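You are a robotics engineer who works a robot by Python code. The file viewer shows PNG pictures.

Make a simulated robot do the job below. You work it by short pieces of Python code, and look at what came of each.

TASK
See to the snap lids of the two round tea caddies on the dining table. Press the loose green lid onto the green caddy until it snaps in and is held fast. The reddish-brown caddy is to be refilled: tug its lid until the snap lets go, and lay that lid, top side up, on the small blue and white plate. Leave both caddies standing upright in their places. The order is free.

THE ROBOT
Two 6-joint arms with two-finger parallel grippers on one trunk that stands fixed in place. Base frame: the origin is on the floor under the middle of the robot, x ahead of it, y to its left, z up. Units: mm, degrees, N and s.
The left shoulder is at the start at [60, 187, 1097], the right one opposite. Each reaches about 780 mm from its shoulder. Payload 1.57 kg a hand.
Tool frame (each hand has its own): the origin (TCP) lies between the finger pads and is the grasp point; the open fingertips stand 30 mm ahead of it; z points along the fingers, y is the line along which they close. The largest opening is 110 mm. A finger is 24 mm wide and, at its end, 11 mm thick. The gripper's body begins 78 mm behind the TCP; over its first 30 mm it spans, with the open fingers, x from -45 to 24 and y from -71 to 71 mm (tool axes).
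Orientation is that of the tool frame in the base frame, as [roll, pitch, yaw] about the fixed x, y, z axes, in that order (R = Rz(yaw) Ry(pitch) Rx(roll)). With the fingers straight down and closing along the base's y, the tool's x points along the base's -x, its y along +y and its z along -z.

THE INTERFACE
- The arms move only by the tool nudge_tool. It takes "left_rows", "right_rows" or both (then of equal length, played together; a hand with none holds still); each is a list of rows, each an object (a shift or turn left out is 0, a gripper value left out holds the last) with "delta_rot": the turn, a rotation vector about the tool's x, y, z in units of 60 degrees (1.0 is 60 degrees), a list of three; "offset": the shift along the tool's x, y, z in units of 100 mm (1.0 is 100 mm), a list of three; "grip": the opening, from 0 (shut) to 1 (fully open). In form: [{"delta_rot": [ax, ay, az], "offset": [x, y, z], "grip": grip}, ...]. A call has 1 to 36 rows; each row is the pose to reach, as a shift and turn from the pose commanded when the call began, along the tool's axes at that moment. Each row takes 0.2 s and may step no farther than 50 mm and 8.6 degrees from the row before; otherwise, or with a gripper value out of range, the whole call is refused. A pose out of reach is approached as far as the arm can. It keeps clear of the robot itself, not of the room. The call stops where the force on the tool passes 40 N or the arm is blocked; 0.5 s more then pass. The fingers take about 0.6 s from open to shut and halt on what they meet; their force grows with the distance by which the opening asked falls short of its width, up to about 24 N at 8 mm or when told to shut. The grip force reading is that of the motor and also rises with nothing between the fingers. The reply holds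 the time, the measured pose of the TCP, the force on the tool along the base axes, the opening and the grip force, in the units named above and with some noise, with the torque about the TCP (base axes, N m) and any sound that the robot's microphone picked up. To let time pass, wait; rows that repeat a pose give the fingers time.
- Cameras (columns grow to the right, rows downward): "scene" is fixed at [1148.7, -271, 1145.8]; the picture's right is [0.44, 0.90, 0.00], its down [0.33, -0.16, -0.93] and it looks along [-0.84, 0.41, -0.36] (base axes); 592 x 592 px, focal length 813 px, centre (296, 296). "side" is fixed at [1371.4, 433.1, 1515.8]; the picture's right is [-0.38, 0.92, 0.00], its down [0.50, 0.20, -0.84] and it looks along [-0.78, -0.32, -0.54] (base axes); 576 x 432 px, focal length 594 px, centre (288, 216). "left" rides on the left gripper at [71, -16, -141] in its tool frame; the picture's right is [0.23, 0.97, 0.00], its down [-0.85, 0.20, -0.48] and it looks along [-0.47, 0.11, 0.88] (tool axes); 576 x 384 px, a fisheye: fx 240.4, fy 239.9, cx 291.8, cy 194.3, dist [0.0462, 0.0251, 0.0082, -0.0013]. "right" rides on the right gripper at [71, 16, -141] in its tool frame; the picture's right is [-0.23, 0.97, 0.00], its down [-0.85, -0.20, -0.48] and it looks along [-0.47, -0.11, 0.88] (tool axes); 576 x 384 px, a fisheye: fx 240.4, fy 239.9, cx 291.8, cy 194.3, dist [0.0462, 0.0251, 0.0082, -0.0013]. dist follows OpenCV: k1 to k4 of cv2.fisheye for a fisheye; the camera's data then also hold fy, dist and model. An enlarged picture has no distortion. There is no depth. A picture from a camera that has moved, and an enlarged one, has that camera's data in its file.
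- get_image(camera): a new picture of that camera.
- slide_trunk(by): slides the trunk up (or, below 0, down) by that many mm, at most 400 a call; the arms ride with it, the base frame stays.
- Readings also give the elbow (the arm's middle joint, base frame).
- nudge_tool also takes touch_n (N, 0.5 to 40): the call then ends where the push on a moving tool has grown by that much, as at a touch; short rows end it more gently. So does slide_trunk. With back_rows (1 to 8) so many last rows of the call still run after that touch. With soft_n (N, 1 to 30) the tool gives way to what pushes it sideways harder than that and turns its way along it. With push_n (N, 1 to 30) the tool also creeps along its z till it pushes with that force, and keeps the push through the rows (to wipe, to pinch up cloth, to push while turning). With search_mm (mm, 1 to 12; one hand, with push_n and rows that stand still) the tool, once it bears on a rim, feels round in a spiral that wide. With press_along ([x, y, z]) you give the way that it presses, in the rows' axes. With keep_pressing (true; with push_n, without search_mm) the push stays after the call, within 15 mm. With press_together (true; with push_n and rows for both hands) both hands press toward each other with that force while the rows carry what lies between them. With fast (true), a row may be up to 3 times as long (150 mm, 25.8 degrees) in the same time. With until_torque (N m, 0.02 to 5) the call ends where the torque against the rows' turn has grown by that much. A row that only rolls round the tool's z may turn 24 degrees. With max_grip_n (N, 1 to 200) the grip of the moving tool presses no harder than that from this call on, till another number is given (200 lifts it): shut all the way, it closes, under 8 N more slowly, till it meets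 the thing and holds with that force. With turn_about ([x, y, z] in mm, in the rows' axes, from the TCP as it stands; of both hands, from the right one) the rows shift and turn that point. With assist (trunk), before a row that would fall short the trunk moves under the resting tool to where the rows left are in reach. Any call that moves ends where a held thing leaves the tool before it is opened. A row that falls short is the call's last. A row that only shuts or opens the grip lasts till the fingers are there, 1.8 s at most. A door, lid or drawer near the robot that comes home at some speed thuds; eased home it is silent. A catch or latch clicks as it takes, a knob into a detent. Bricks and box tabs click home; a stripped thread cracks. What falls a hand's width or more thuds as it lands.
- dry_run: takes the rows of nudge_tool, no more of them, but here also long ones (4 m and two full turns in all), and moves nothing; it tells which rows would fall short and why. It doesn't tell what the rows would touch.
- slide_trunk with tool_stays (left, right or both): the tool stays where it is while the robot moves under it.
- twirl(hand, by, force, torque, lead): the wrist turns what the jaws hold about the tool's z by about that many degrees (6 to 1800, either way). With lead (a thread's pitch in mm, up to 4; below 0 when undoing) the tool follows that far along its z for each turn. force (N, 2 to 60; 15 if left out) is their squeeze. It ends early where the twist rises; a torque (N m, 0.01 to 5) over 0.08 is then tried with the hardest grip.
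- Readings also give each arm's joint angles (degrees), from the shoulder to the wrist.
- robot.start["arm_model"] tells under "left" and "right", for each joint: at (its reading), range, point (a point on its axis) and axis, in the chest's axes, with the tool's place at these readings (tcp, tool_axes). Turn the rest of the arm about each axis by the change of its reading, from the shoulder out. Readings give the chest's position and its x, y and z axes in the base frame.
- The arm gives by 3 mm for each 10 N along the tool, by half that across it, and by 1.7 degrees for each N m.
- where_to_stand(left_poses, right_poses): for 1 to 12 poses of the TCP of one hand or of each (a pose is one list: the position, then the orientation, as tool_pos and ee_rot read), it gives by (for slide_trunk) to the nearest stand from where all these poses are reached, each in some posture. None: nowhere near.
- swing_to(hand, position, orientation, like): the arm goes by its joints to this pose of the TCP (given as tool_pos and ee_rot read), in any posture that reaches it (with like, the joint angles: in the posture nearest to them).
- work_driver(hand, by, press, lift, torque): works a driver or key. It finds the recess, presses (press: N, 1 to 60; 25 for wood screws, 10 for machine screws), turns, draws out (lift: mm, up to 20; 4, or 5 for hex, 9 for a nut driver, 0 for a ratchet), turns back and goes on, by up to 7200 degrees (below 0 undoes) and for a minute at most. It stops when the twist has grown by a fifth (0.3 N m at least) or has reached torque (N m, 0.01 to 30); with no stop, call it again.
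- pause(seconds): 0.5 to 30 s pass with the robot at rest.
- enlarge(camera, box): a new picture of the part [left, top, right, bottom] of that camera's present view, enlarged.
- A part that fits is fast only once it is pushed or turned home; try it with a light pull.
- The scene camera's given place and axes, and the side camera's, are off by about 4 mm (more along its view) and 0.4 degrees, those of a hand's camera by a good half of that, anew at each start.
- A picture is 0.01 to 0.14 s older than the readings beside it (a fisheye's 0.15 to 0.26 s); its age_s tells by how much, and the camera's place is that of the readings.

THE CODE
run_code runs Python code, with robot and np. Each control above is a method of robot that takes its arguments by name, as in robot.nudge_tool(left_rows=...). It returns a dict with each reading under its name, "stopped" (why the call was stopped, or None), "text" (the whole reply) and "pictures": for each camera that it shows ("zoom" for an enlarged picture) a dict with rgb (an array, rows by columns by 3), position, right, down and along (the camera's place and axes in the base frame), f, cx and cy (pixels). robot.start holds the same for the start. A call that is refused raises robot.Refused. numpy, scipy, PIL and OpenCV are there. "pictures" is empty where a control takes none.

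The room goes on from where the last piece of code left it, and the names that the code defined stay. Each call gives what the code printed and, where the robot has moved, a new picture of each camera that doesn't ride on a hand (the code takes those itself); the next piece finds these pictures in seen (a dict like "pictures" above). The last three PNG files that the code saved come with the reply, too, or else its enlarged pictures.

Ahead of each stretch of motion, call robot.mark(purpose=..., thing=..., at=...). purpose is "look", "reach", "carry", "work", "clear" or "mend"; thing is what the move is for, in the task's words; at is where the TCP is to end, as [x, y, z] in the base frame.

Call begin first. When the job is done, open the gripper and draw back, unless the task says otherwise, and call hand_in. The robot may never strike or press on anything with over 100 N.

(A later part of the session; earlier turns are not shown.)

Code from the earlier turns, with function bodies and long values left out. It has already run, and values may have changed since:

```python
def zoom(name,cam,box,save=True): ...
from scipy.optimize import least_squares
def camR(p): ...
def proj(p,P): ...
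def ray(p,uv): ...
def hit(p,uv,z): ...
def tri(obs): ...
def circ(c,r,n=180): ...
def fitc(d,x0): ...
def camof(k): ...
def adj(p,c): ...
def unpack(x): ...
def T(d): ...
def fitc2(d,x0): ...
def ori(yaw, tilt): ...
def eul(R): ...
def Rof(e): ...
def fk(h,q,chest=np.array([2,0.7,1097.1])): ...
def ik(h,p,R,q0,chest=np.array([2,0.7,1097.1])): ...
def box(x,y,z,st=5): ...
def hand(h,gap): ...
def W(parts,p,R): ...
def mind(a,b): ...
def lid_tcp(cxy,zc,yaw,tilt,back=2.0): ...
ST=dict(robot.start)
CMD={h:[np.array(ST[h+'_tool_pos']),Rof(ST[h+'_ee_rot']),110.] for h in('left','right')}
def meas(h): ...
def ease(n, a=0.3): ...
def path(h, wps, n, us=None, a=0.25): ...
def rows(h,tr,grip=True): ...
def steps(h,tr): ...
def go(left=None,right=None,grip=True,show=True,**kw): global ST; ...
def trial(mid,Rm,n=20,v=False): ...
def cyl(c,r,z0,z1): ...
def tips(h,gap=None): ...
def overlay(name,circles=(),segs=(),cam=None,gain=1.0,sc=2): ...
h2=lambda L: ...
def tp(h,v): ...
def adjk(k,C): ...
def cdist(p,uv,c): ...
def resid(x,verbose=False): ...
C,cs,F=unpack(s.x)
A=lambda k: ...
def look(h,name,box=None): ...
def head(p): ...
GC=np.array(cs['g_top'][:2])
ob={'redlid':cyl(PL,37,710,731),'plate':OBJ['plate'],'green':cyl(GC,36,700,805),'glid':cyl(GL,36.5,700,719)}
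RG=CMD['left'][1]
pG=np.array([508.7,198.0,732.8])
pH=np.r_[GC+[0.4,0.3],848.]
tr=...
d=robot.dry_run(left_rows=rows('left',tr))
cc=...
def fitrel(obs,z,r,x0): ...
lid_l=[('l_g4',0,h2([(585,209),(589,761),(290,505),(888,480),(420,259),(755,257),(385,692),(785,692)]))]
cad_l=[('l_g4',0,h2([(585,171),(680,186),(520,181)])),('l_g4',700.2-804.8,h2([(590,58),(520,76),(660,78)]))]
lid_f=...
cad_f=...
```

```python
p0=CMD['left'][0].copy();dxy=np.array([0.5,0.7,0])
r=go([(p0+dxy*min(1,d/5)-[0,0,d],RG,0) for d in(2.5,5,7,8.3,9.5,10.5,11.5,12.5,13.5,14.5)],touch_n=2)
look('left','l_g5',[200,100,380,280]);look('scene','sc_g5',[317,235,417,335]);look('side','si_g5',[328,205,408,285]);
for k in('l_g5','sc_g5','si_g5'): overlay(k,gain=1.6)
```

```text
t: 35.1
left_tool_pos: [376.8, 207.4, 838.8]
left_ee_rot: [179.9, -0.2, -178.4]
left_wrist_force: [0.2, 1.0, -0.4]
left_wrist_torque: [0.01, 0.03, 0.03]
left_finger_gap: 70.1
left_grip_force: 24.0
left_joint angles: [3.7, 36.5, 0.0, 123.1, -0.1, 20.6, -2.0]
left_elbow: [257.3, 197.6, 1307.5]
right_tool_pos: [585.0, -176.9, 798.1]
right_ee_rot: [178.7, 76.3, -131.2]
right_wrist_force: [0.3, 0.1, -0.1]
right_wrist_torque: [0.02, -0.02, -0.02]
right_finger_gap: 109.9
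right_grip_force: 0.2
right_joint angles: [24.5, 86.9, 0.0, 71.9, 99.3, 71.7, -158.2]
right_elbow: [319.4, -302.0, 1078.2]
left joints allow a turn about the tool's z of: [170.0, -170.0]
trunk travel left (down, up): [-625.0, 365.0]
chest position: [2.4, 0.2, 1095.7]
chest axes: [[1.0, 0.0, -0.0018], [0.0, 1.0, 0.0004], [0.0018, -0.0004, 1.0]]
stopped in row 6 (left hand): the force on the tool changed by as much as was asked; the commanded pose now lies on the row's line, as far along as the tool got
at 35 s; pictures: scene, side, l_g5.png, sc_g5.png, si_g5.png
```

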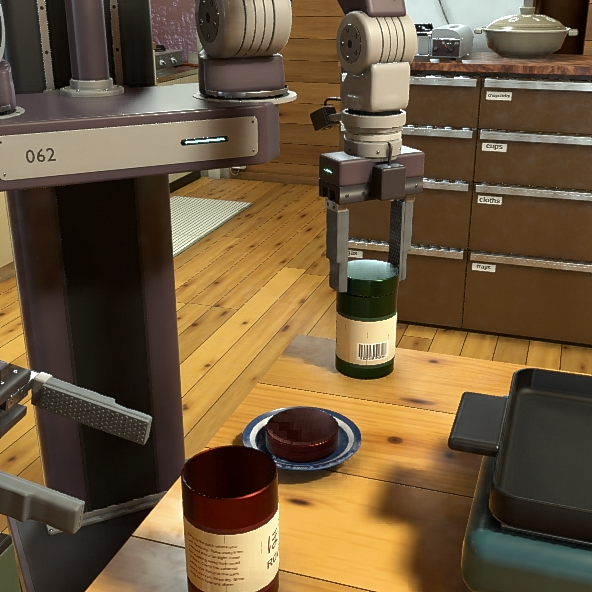

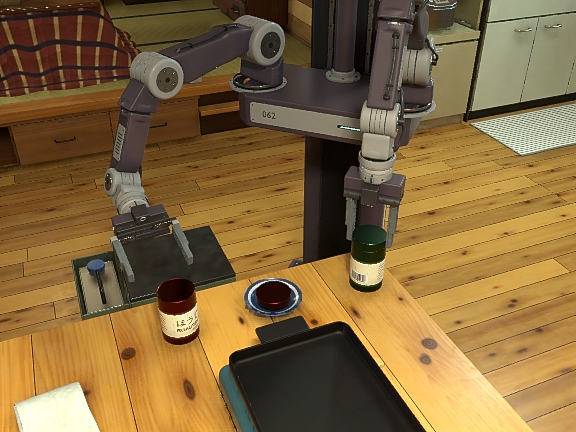

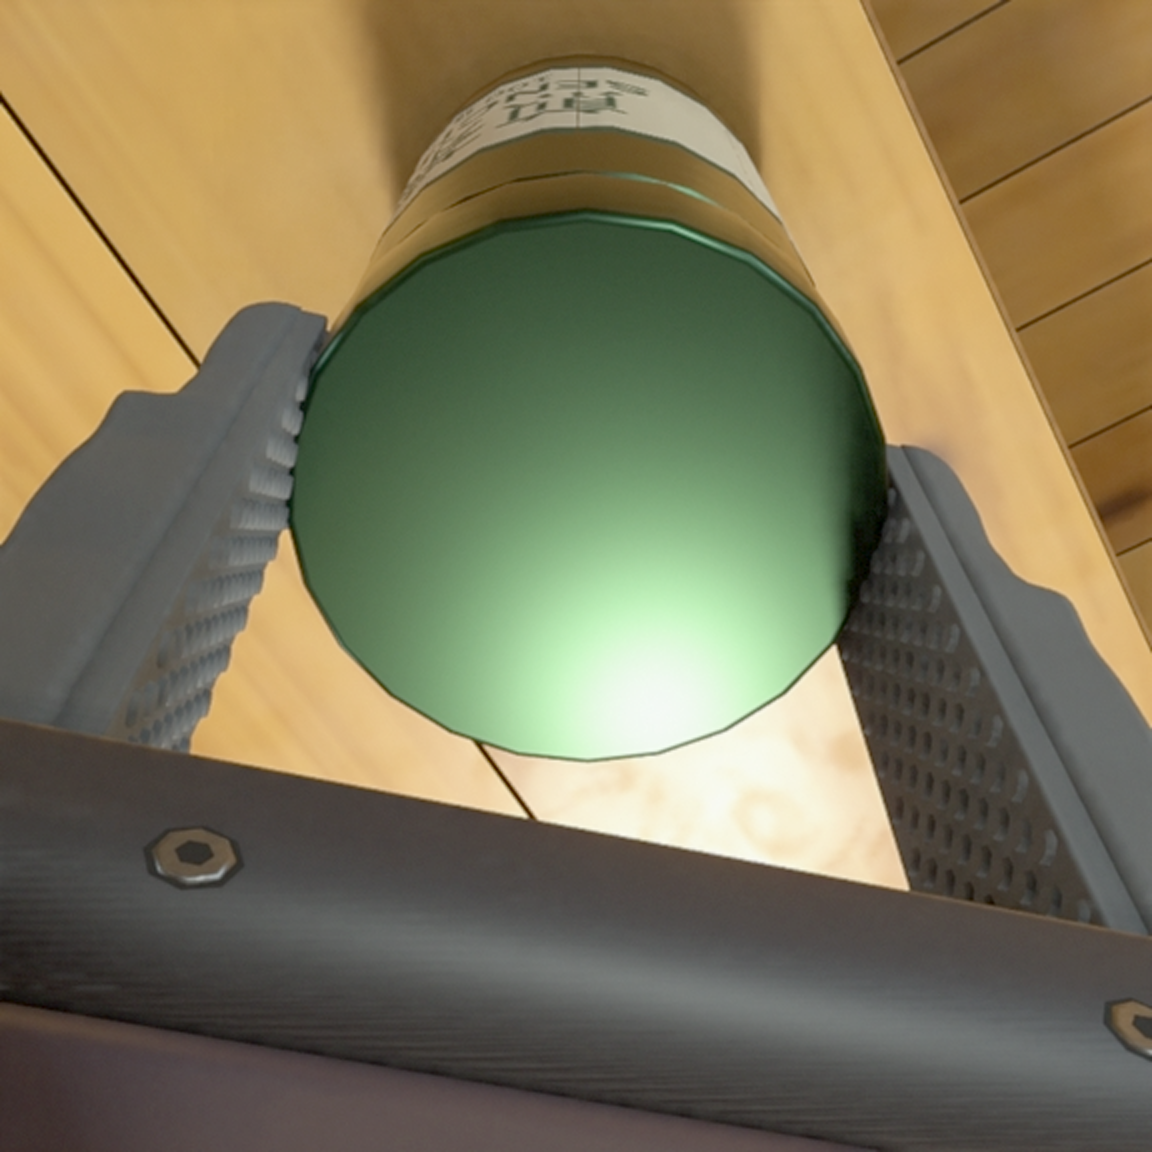

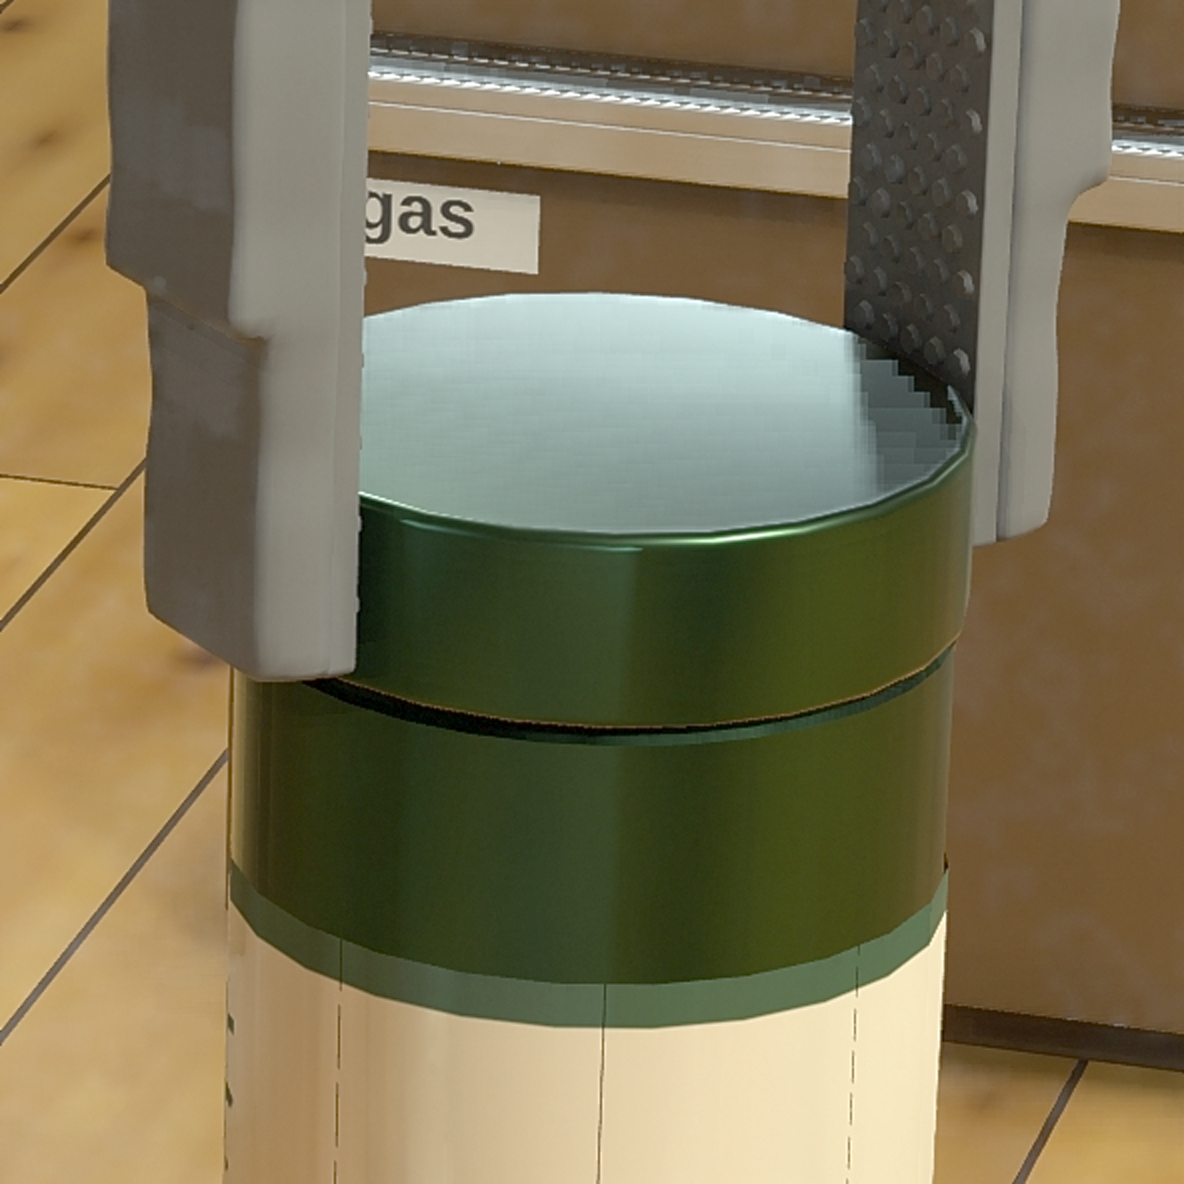

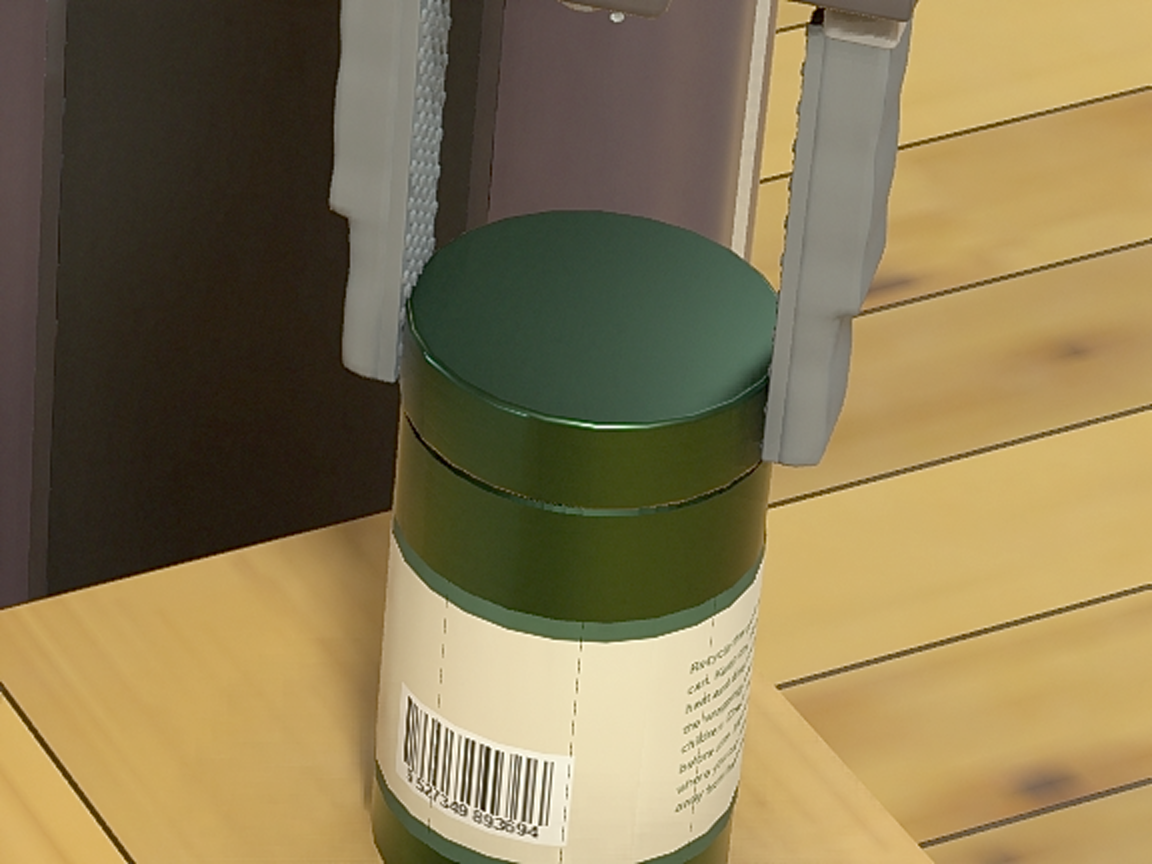

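```python
CMD['left']=[np.array([376.0,207.3,838.8]),RG,0];p0=CMD['left'][0].copy();dxy=np.array([-0.6,-0.7,0])
robot.mark(purpose='work',thing='green lid, pressed onto the green caddy',at=(p0+dxy-[0,0,2]).tolist())
r=go([(p0+dxy-[0,0,d],RG,0) for d in(0,1,2.2,3.5,4.8,6,7,7,7)],touch_n=32)
look('scene','sc_g6',[317,235,417,335]);look('side','si_g6',[328,205,408,285]);
for k in('sc_g6','si_g6'): overlay(k,gain=1.6)
```

```text
t: 37.1
left_tool_pos: [375.9, 206.7, 837.7]
left_ee_rot: [179.7, -0.1, -178.3]
left_wrist_force: [-2.6, 1.3, 15.9]
left_mean force: [-2.49, 1.58, 16.3]
left_wrist_torque: [0.2, 0.07, 0.01]
left_finger_gap: 70.1
left_grip_force: 24.2
left_joint angles: [3.4, 37.0, 0.0, 122.8, -0.8, 20.3, -0.9]
left_elbow: [260.9, 198.3, 1305.6]
right_tool_pos: [585.6, -176.6, 798.5]
right_ee_rot: [178.7, 76.3, -131.1]
right_wrist_force: [-0.5, 0.5, 0.3]
right_mean force: [-0.42, 0.14, 0.48]
right_wrist_torque: [-0.02, 0.02, 0.02]
right_finger_gap: 109.9
right_grip_force: 0.0
right_joint angles: [24.5, 87.0, 0.0, 71.6, 99.3, 71.6, -158.0]
right_elbow: [322.0, -304.5, 1076.8]
left joints allow a turn about the tool's z of: [170.0, -170.0]
trunk travel left (down, up): [-625.0, 365.0]
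chest position: [0.4, -0.3, 1097.5]
chest axes: [[1.0, 0.0001, 0.0], [-0.0001, 1.0, 0.0008], [0.0, -0.0008, 1.0]]
heard: snap
at 37 s; pictures: scene, side, sc_g6.png, si_g6.png
```

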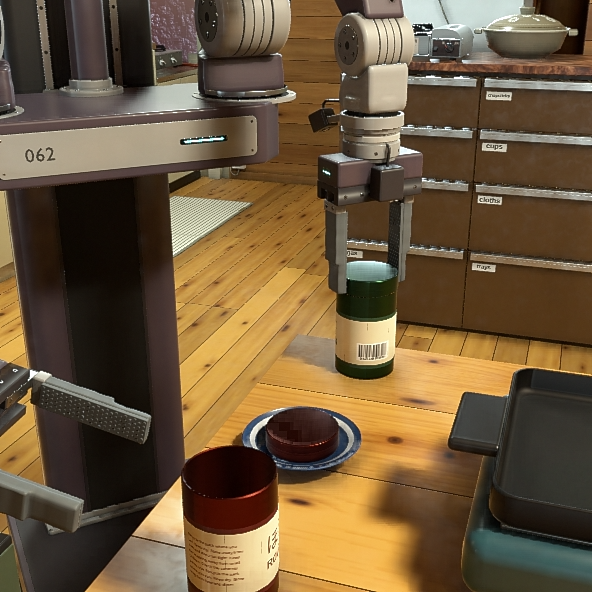

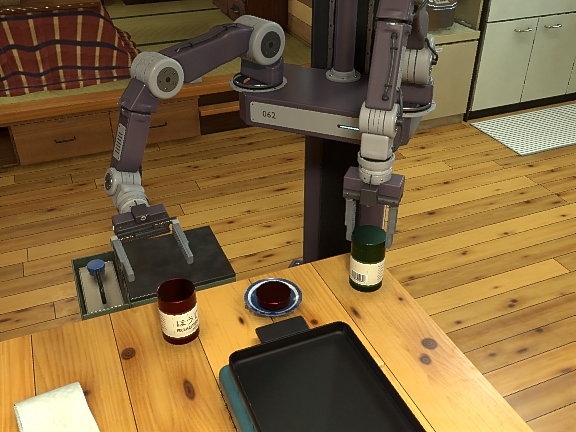

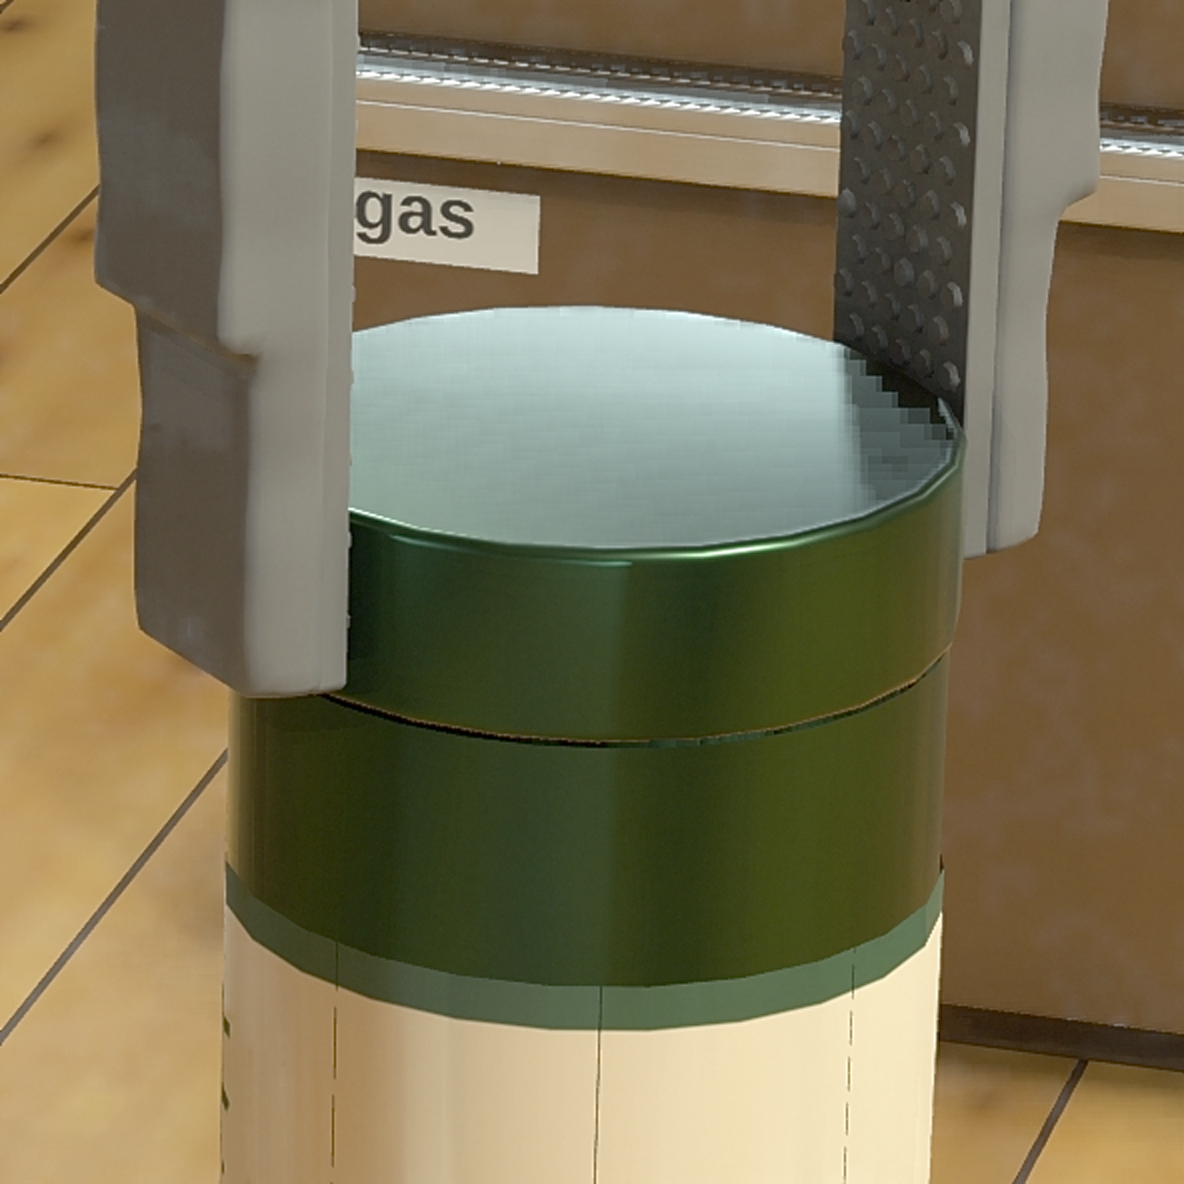

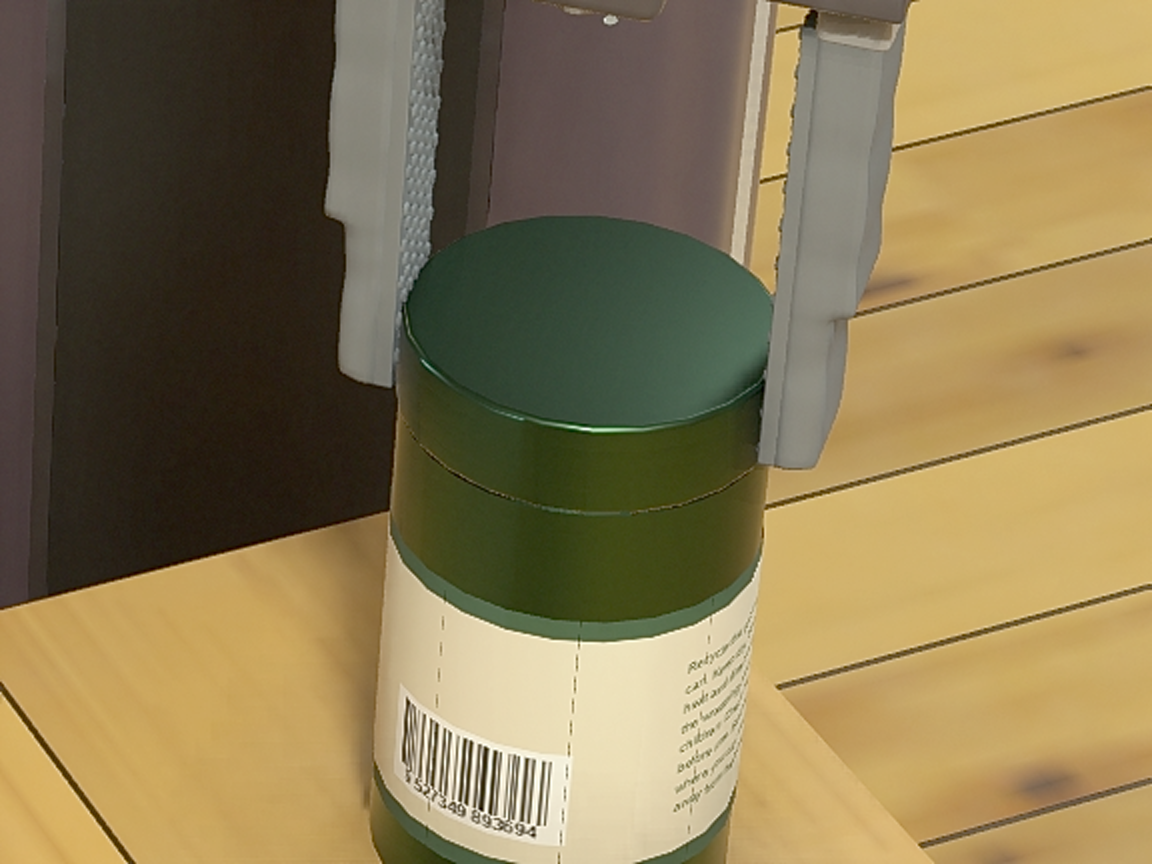

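```python
p0=CMD['left'][0].copy()
robot.mark(purpose='work',thing='green lid, light pull to check the snap',at=[375.6,206.6,841.7])
r=go([(np.array([375.5,206.6,z]),RG,0) for z in(834,836.5,838.5,840.3,841.5,841.5,841.5)])
look('scene','sc_g7',[300,255,430,385]);overlay('sc_g7',[cs['g_bot']],cam=A('sc_g7'),gain=1.6)
```

```text
t: 38.6
left_tool_pos: [375.4, 206.4, 841.9]
left_ee_rot: [179.8, -0.2, -178.2]
left_wrist_force: [0.8, 0.6, -1.9]
left_mean force: [-0.38, 0.14, -1.39]
left_wrist_torque: [0.02, -0.05, -0.02]
left_finger_gap: 70.1
left_grip_force: 23.5
left_joint angles: [3.4, 35.9, 0.0, 123.2, -0.1, 20.9, -1.7]
left_elbow: [252.6, 199.4, 1308.8]
right_tool_pos: [584.6, -176.1, 798.4]
right_ee_rot: [178.7, 76.2, -131.2]
right_wrist_force: [0.5, -0.7, -0.5]
right_mean force: [-0.02, -0.14, -0.04]
right_wrist_torque: [0.05, 0.03, -0.02]
right_finger_gap: 109.9
right_grip_force: 0.1
right_joint angles: [24.5, 86.8, 0.0, 72.0, 99.3, 71.7, -158.2]
right_elbow: [321.5, -307.6, 1077.3]
left joints allow a turn about the tool's z of: [170.0, -170.0]
trunk travel left (down, up): [-625.0, 365.0]
chest position: [1.8, -0.6, 1096.6]
chest axes: [[1.0, 0.0, -0.0018], [0.0, 1.0, 0.0003], [0.0018, -0.0003, 1.0]]
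at 39 s; pictures: scene, side, sc_g7.png
```

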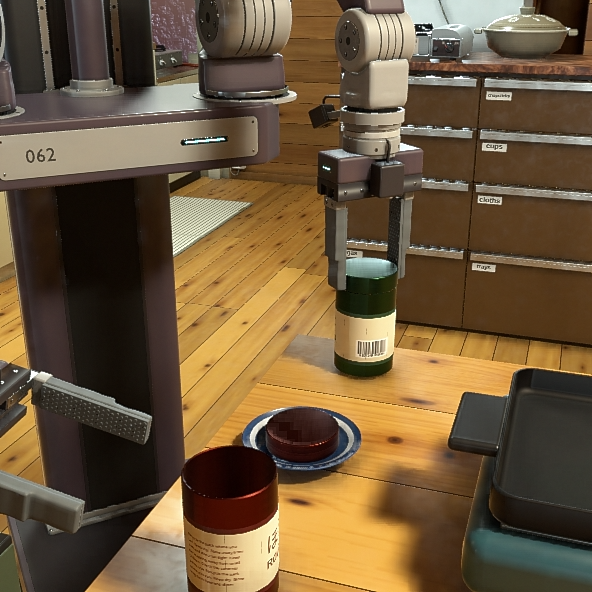

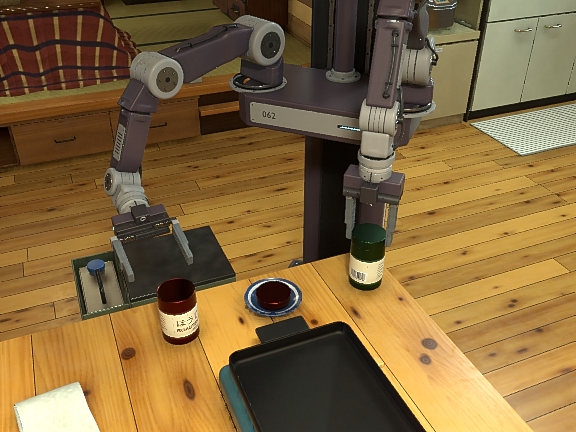

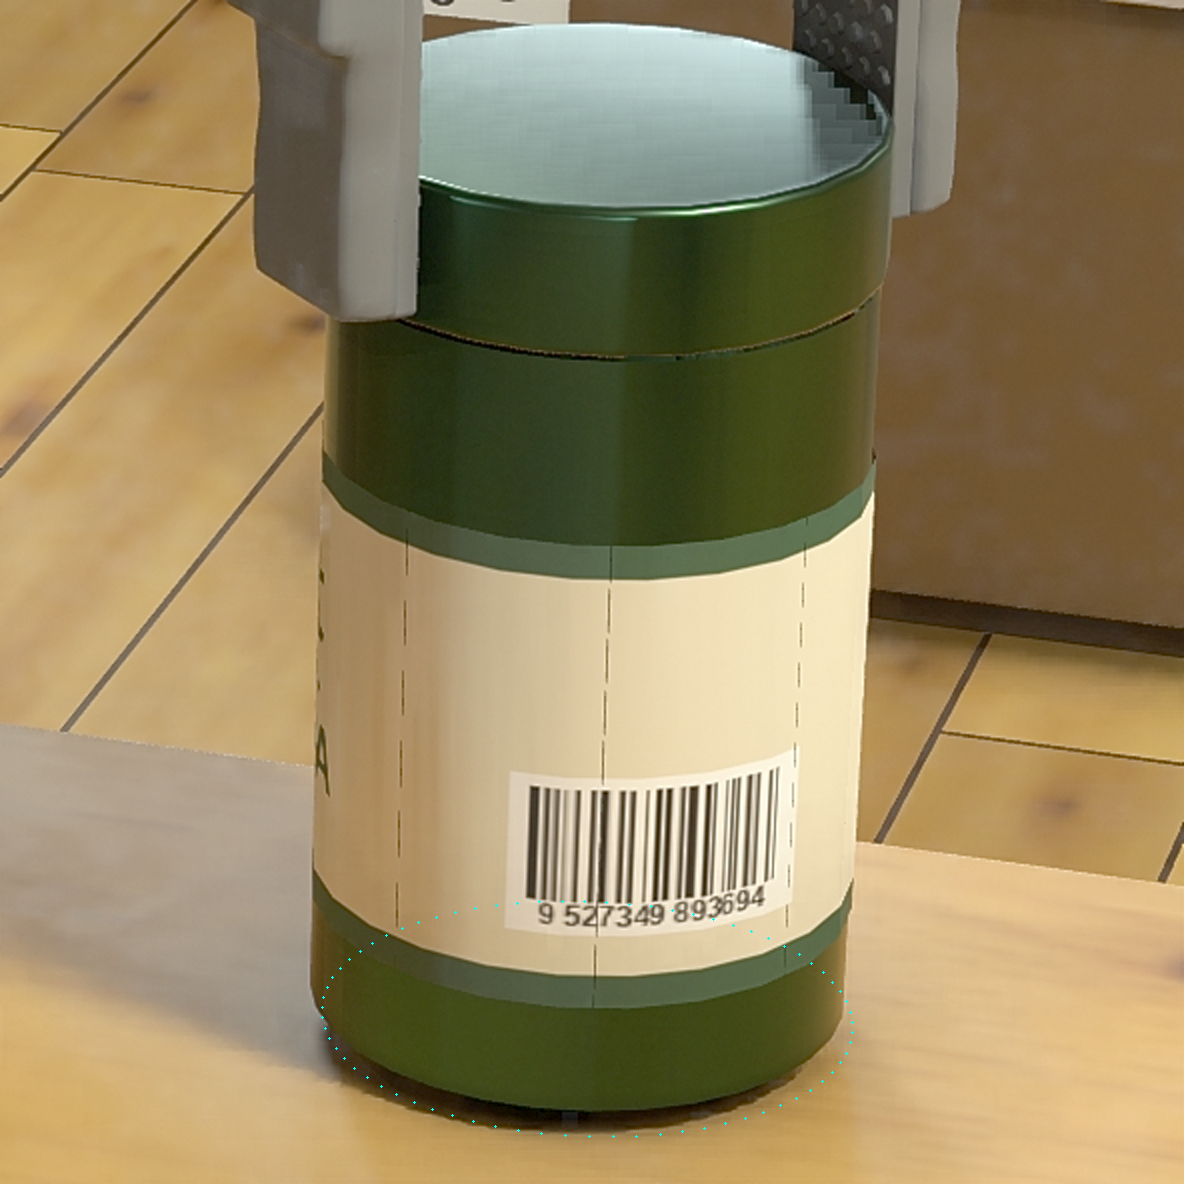

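```python
robot.mark(purpose='carry',thing='green caddy, back down in its place',at=[375.5,206.6,837.4])
r=go([(np.array([375.5,206.6,z]),RG,0) for z in(840,838.7,837.7,837.0,836.8,836.8)],show=False)
print(r['left_tool_pos'],r['left_mean force'],r['stopped'])
if r['left_mean force'][2]>-0.6:
    p0=CMD['left'][0].copy();end=np.array([385,240,950.])
    robot.mark(purpose='clear',thing='green caddy',at=end.tolist())
    first=[(p0,RG,92)];CMD['left'][2]=92
    go(first+path('left',[(p0+[0,0,45],RG,100),(end,RG,110)],8))
    look('scene','sc_g8',[300,250,435,385]);look('side','si_all',[130,205,410,355]);look('scene','sc_p5',[165,390,367,592])
    overlay('sc_g8',[cs['g_bot']],cam=A('sc_g8'),gain=1.5);overlay('si_all',[cs['g_bot'],cs['r_bot'],cs['p_rim']],cam=A('si_all'),gain=1.3);overlay('sc_p5',gain=1.3)
```

```text
Traceback (most recent call last):
  File "code36", line 4, in <module>
    print(r['left_tool_pos'],r['left_mean force'],r['stopped'])
                             ~^^^^^^^^^^^^^^^^^^^
KeyError: 'left_mean force'
at 40 s; pictures: scene, side
```

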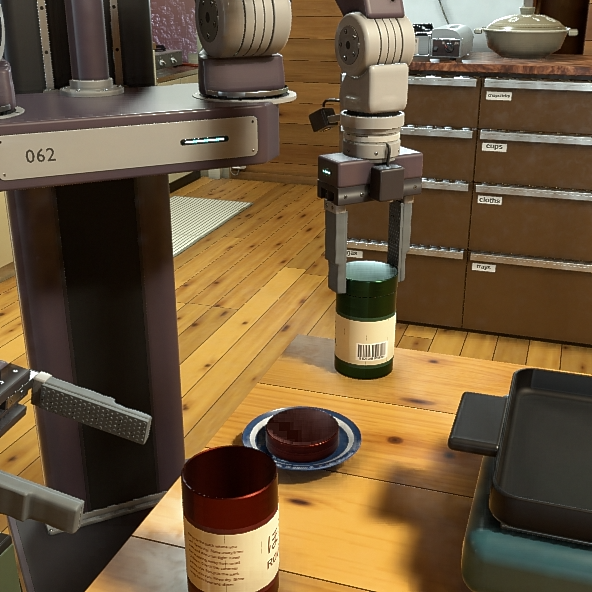

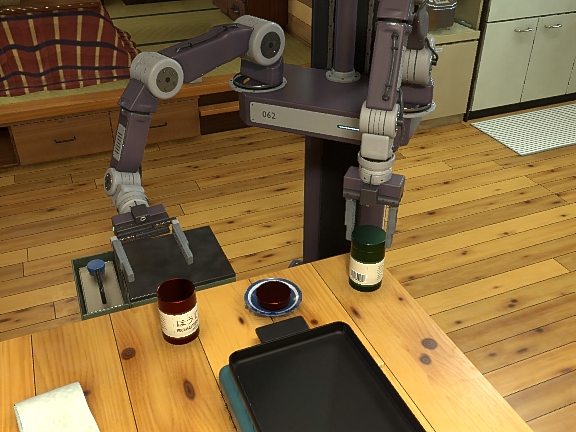

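```python
print(ST['left_tool_pos'],ST['left_wrist_force'],ST['stopped'])
if ST['left_wrist_force'][2]>-0.8 or ST['left_tool_pos'][2]<838.2:
    p0=CMD['left'][0].copy();end=np.array([385,240,950.])
    robot.mark(purpose='clear',thing='green caddy',at=end.tolist())
    first=[(p0,RG,92)];CMD['left'][2]=92
    go(first+path('left',[(p0+[0,0,45],RG,100),(end,RG,110)],8))
    look('scene','sc_g8',[300,250,435,385]);look('side','si_all',[130,205,410,355]);look('scene','sc_p5',[165,390,367,592])
    overlay('sc_g8',[cs['g_bot']],cam=A('sc_g8'),gain=1.5);overlay('si_all',[cs['g_bot'],cs['r_bot'],cs['p_rim']],cam=A('si_all'),gain=1.3);overlay('sc_p5',gain=1.3)
```

```text
[376.5, 205.1, 837.8] [-0.1, -1.2, 1.0] None
t: 42.4
left_tool_pos: [385.3, 240.5, 950.9]
left_ee_rot: [-180.0, 0.1, -178.5]
left_wrist_force: [0.0, -1.0, -0.1]
left_wrist_torque: [0.03, 0.01, 0.01]
left_finger_gap: 109.0
left_grip_force: 0.1
left_joint angles: [9.4, 20.1, 0.0, 116.2, 0.1, 43.4, -8.0]
left_elbow: [187.3, 209.1, 1355.9]
right_tool_pos: [584.5, -176.2, 798.2]
right_ee_rot: [178.6, 76.2, -131.2]
right_wrist_force: [-0.3, 0.0, 0.0]
right_wrist_torque: [0.01, -0.02, 0.0]
right_finger_gap: 109.9
right_grip_force: 0.1
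right_joint angles: [24.5, 86.9, 0.0, 71.9, 99.3, 71.7, -158.1]
right_elbow: [319.6, -305.1, 1080.2]
left joints allow a turn about the tool's z of: [160.0, -180.0]
trunk travel left (down, up): [-625.0, 365.0]
chest position: [1.6, -0.6, 1096.6]
chest axes: [[1.0, 0.0, -0.0016], [0.0, 1.0, 0.0004], [0.0016, -0.0004, 1.0]]
at 42 s; pictures: scene, side, sc_g8.png, si_all.png, sc_p5.png
```

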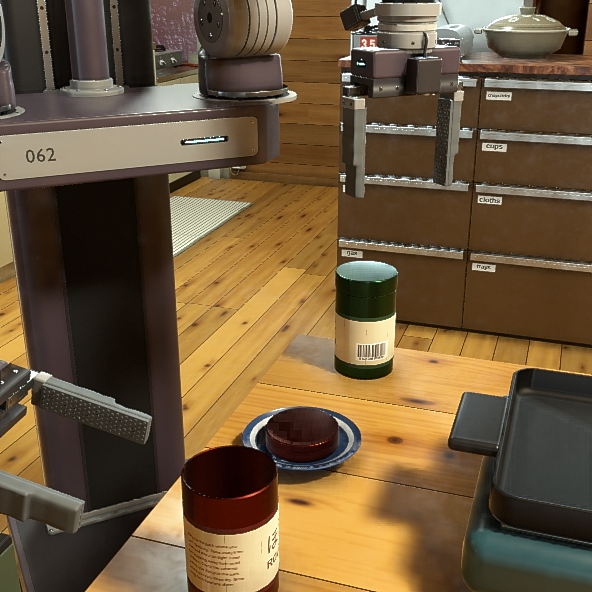

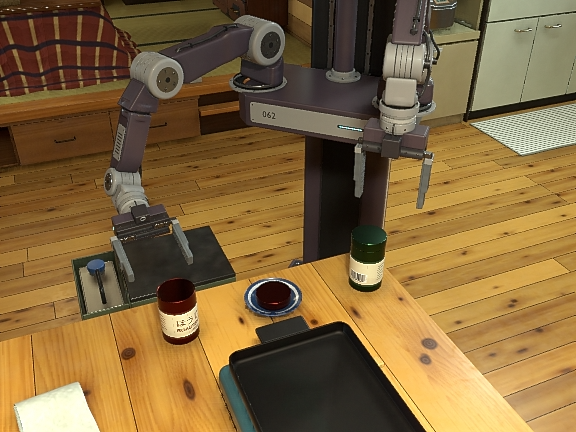

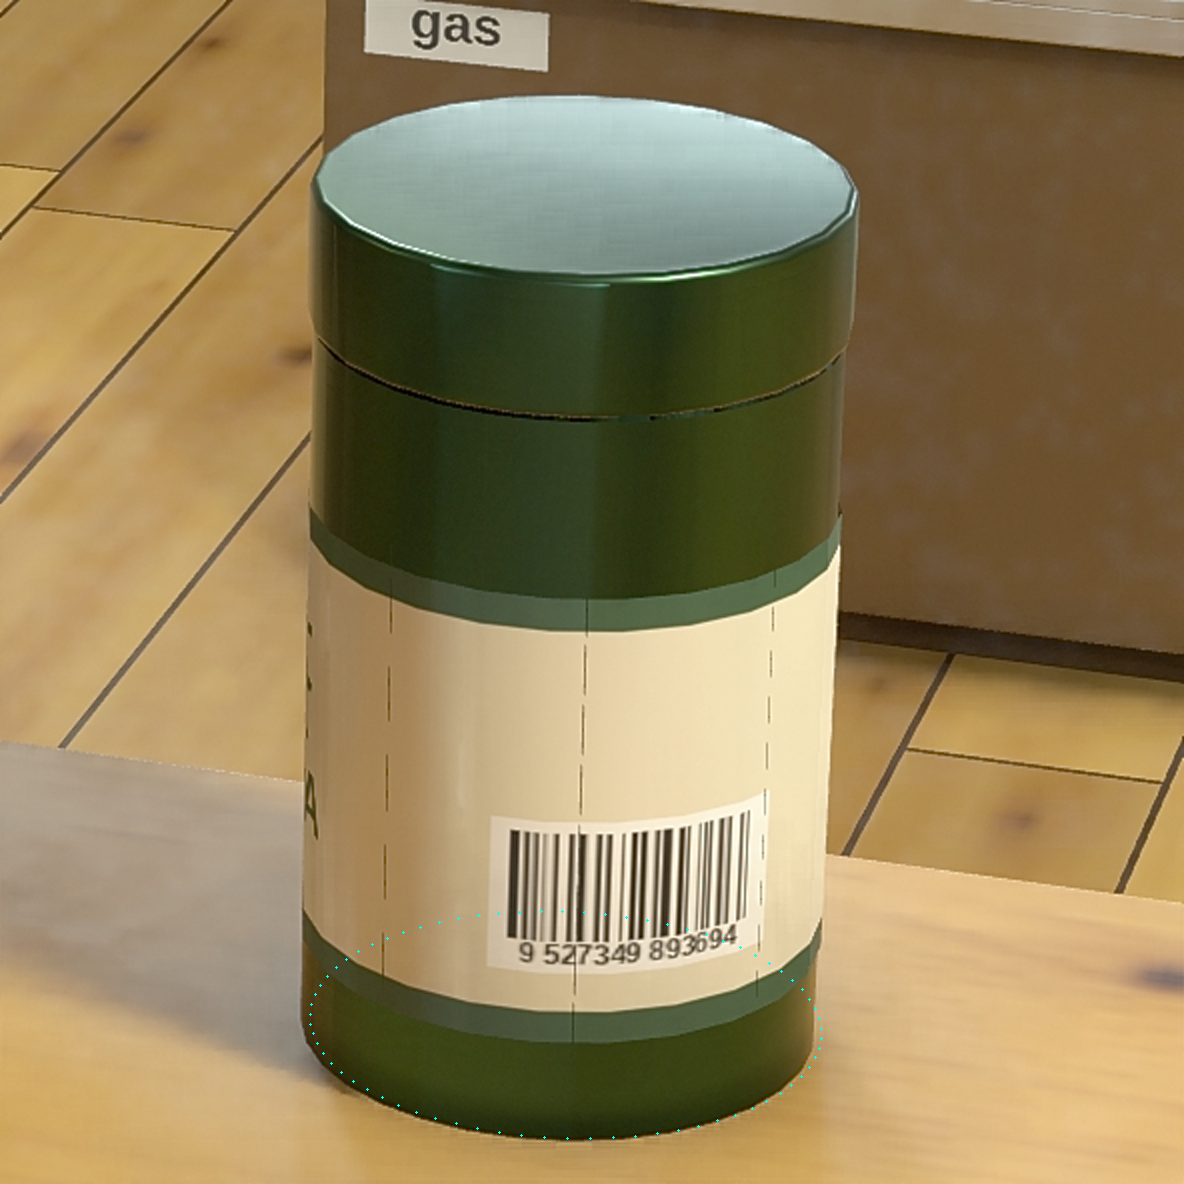

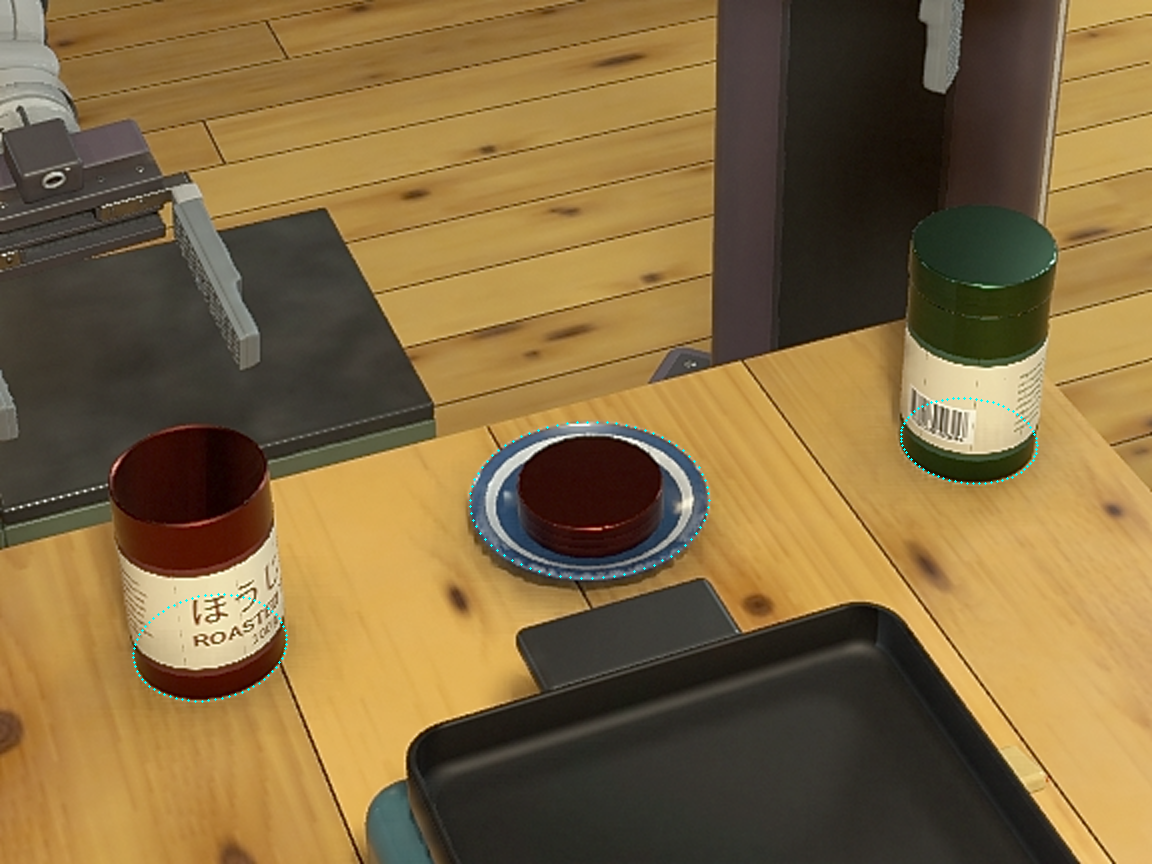

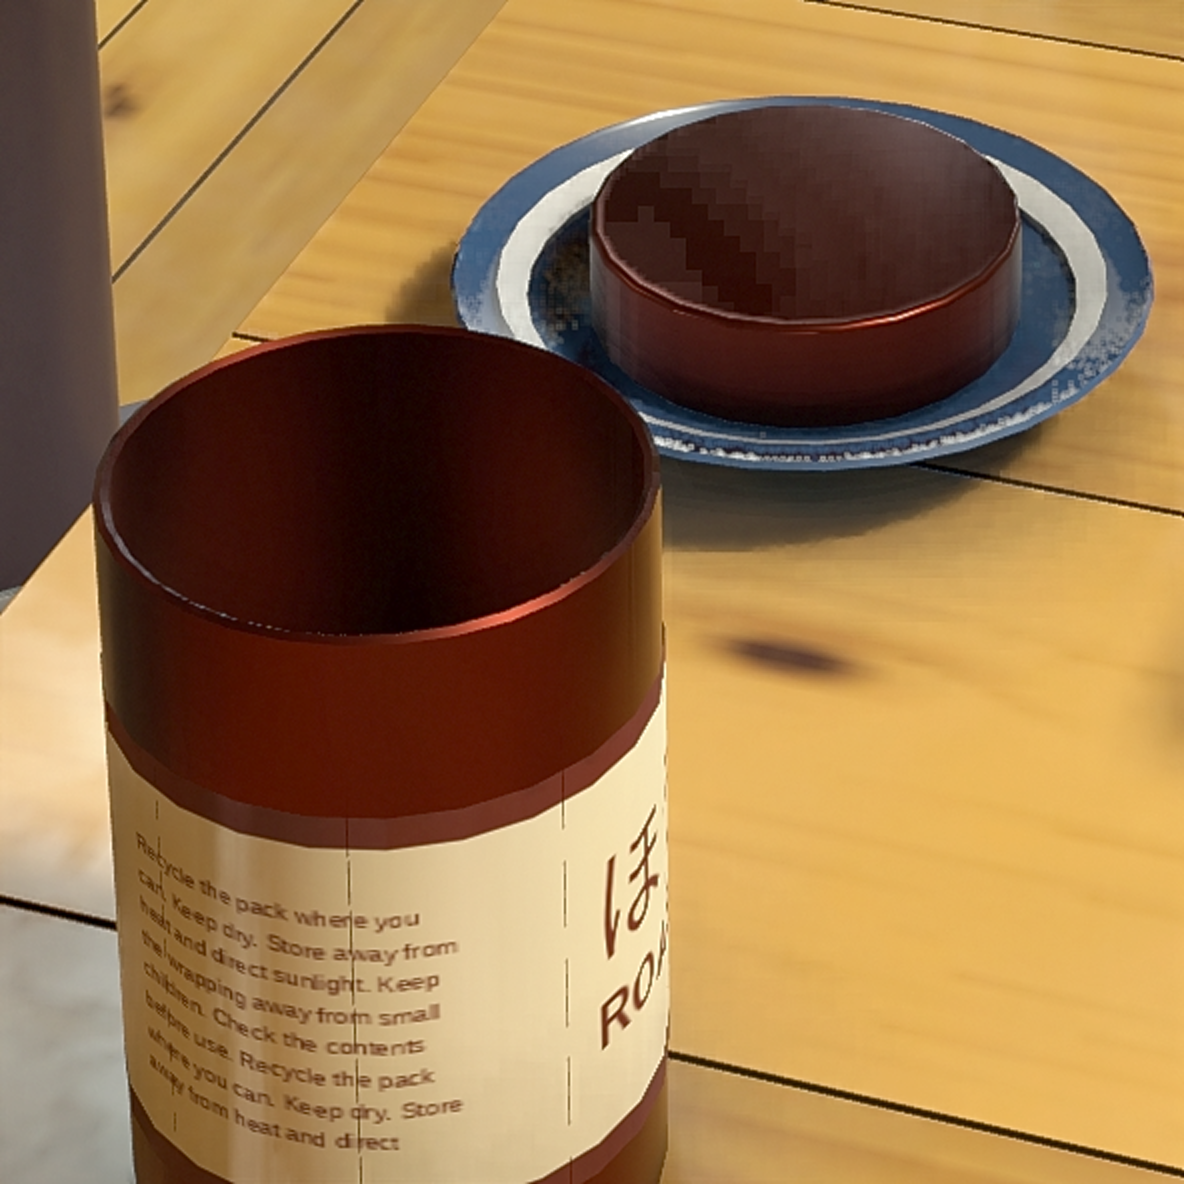

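Request:
hand_in()

```text
Handed in.
```

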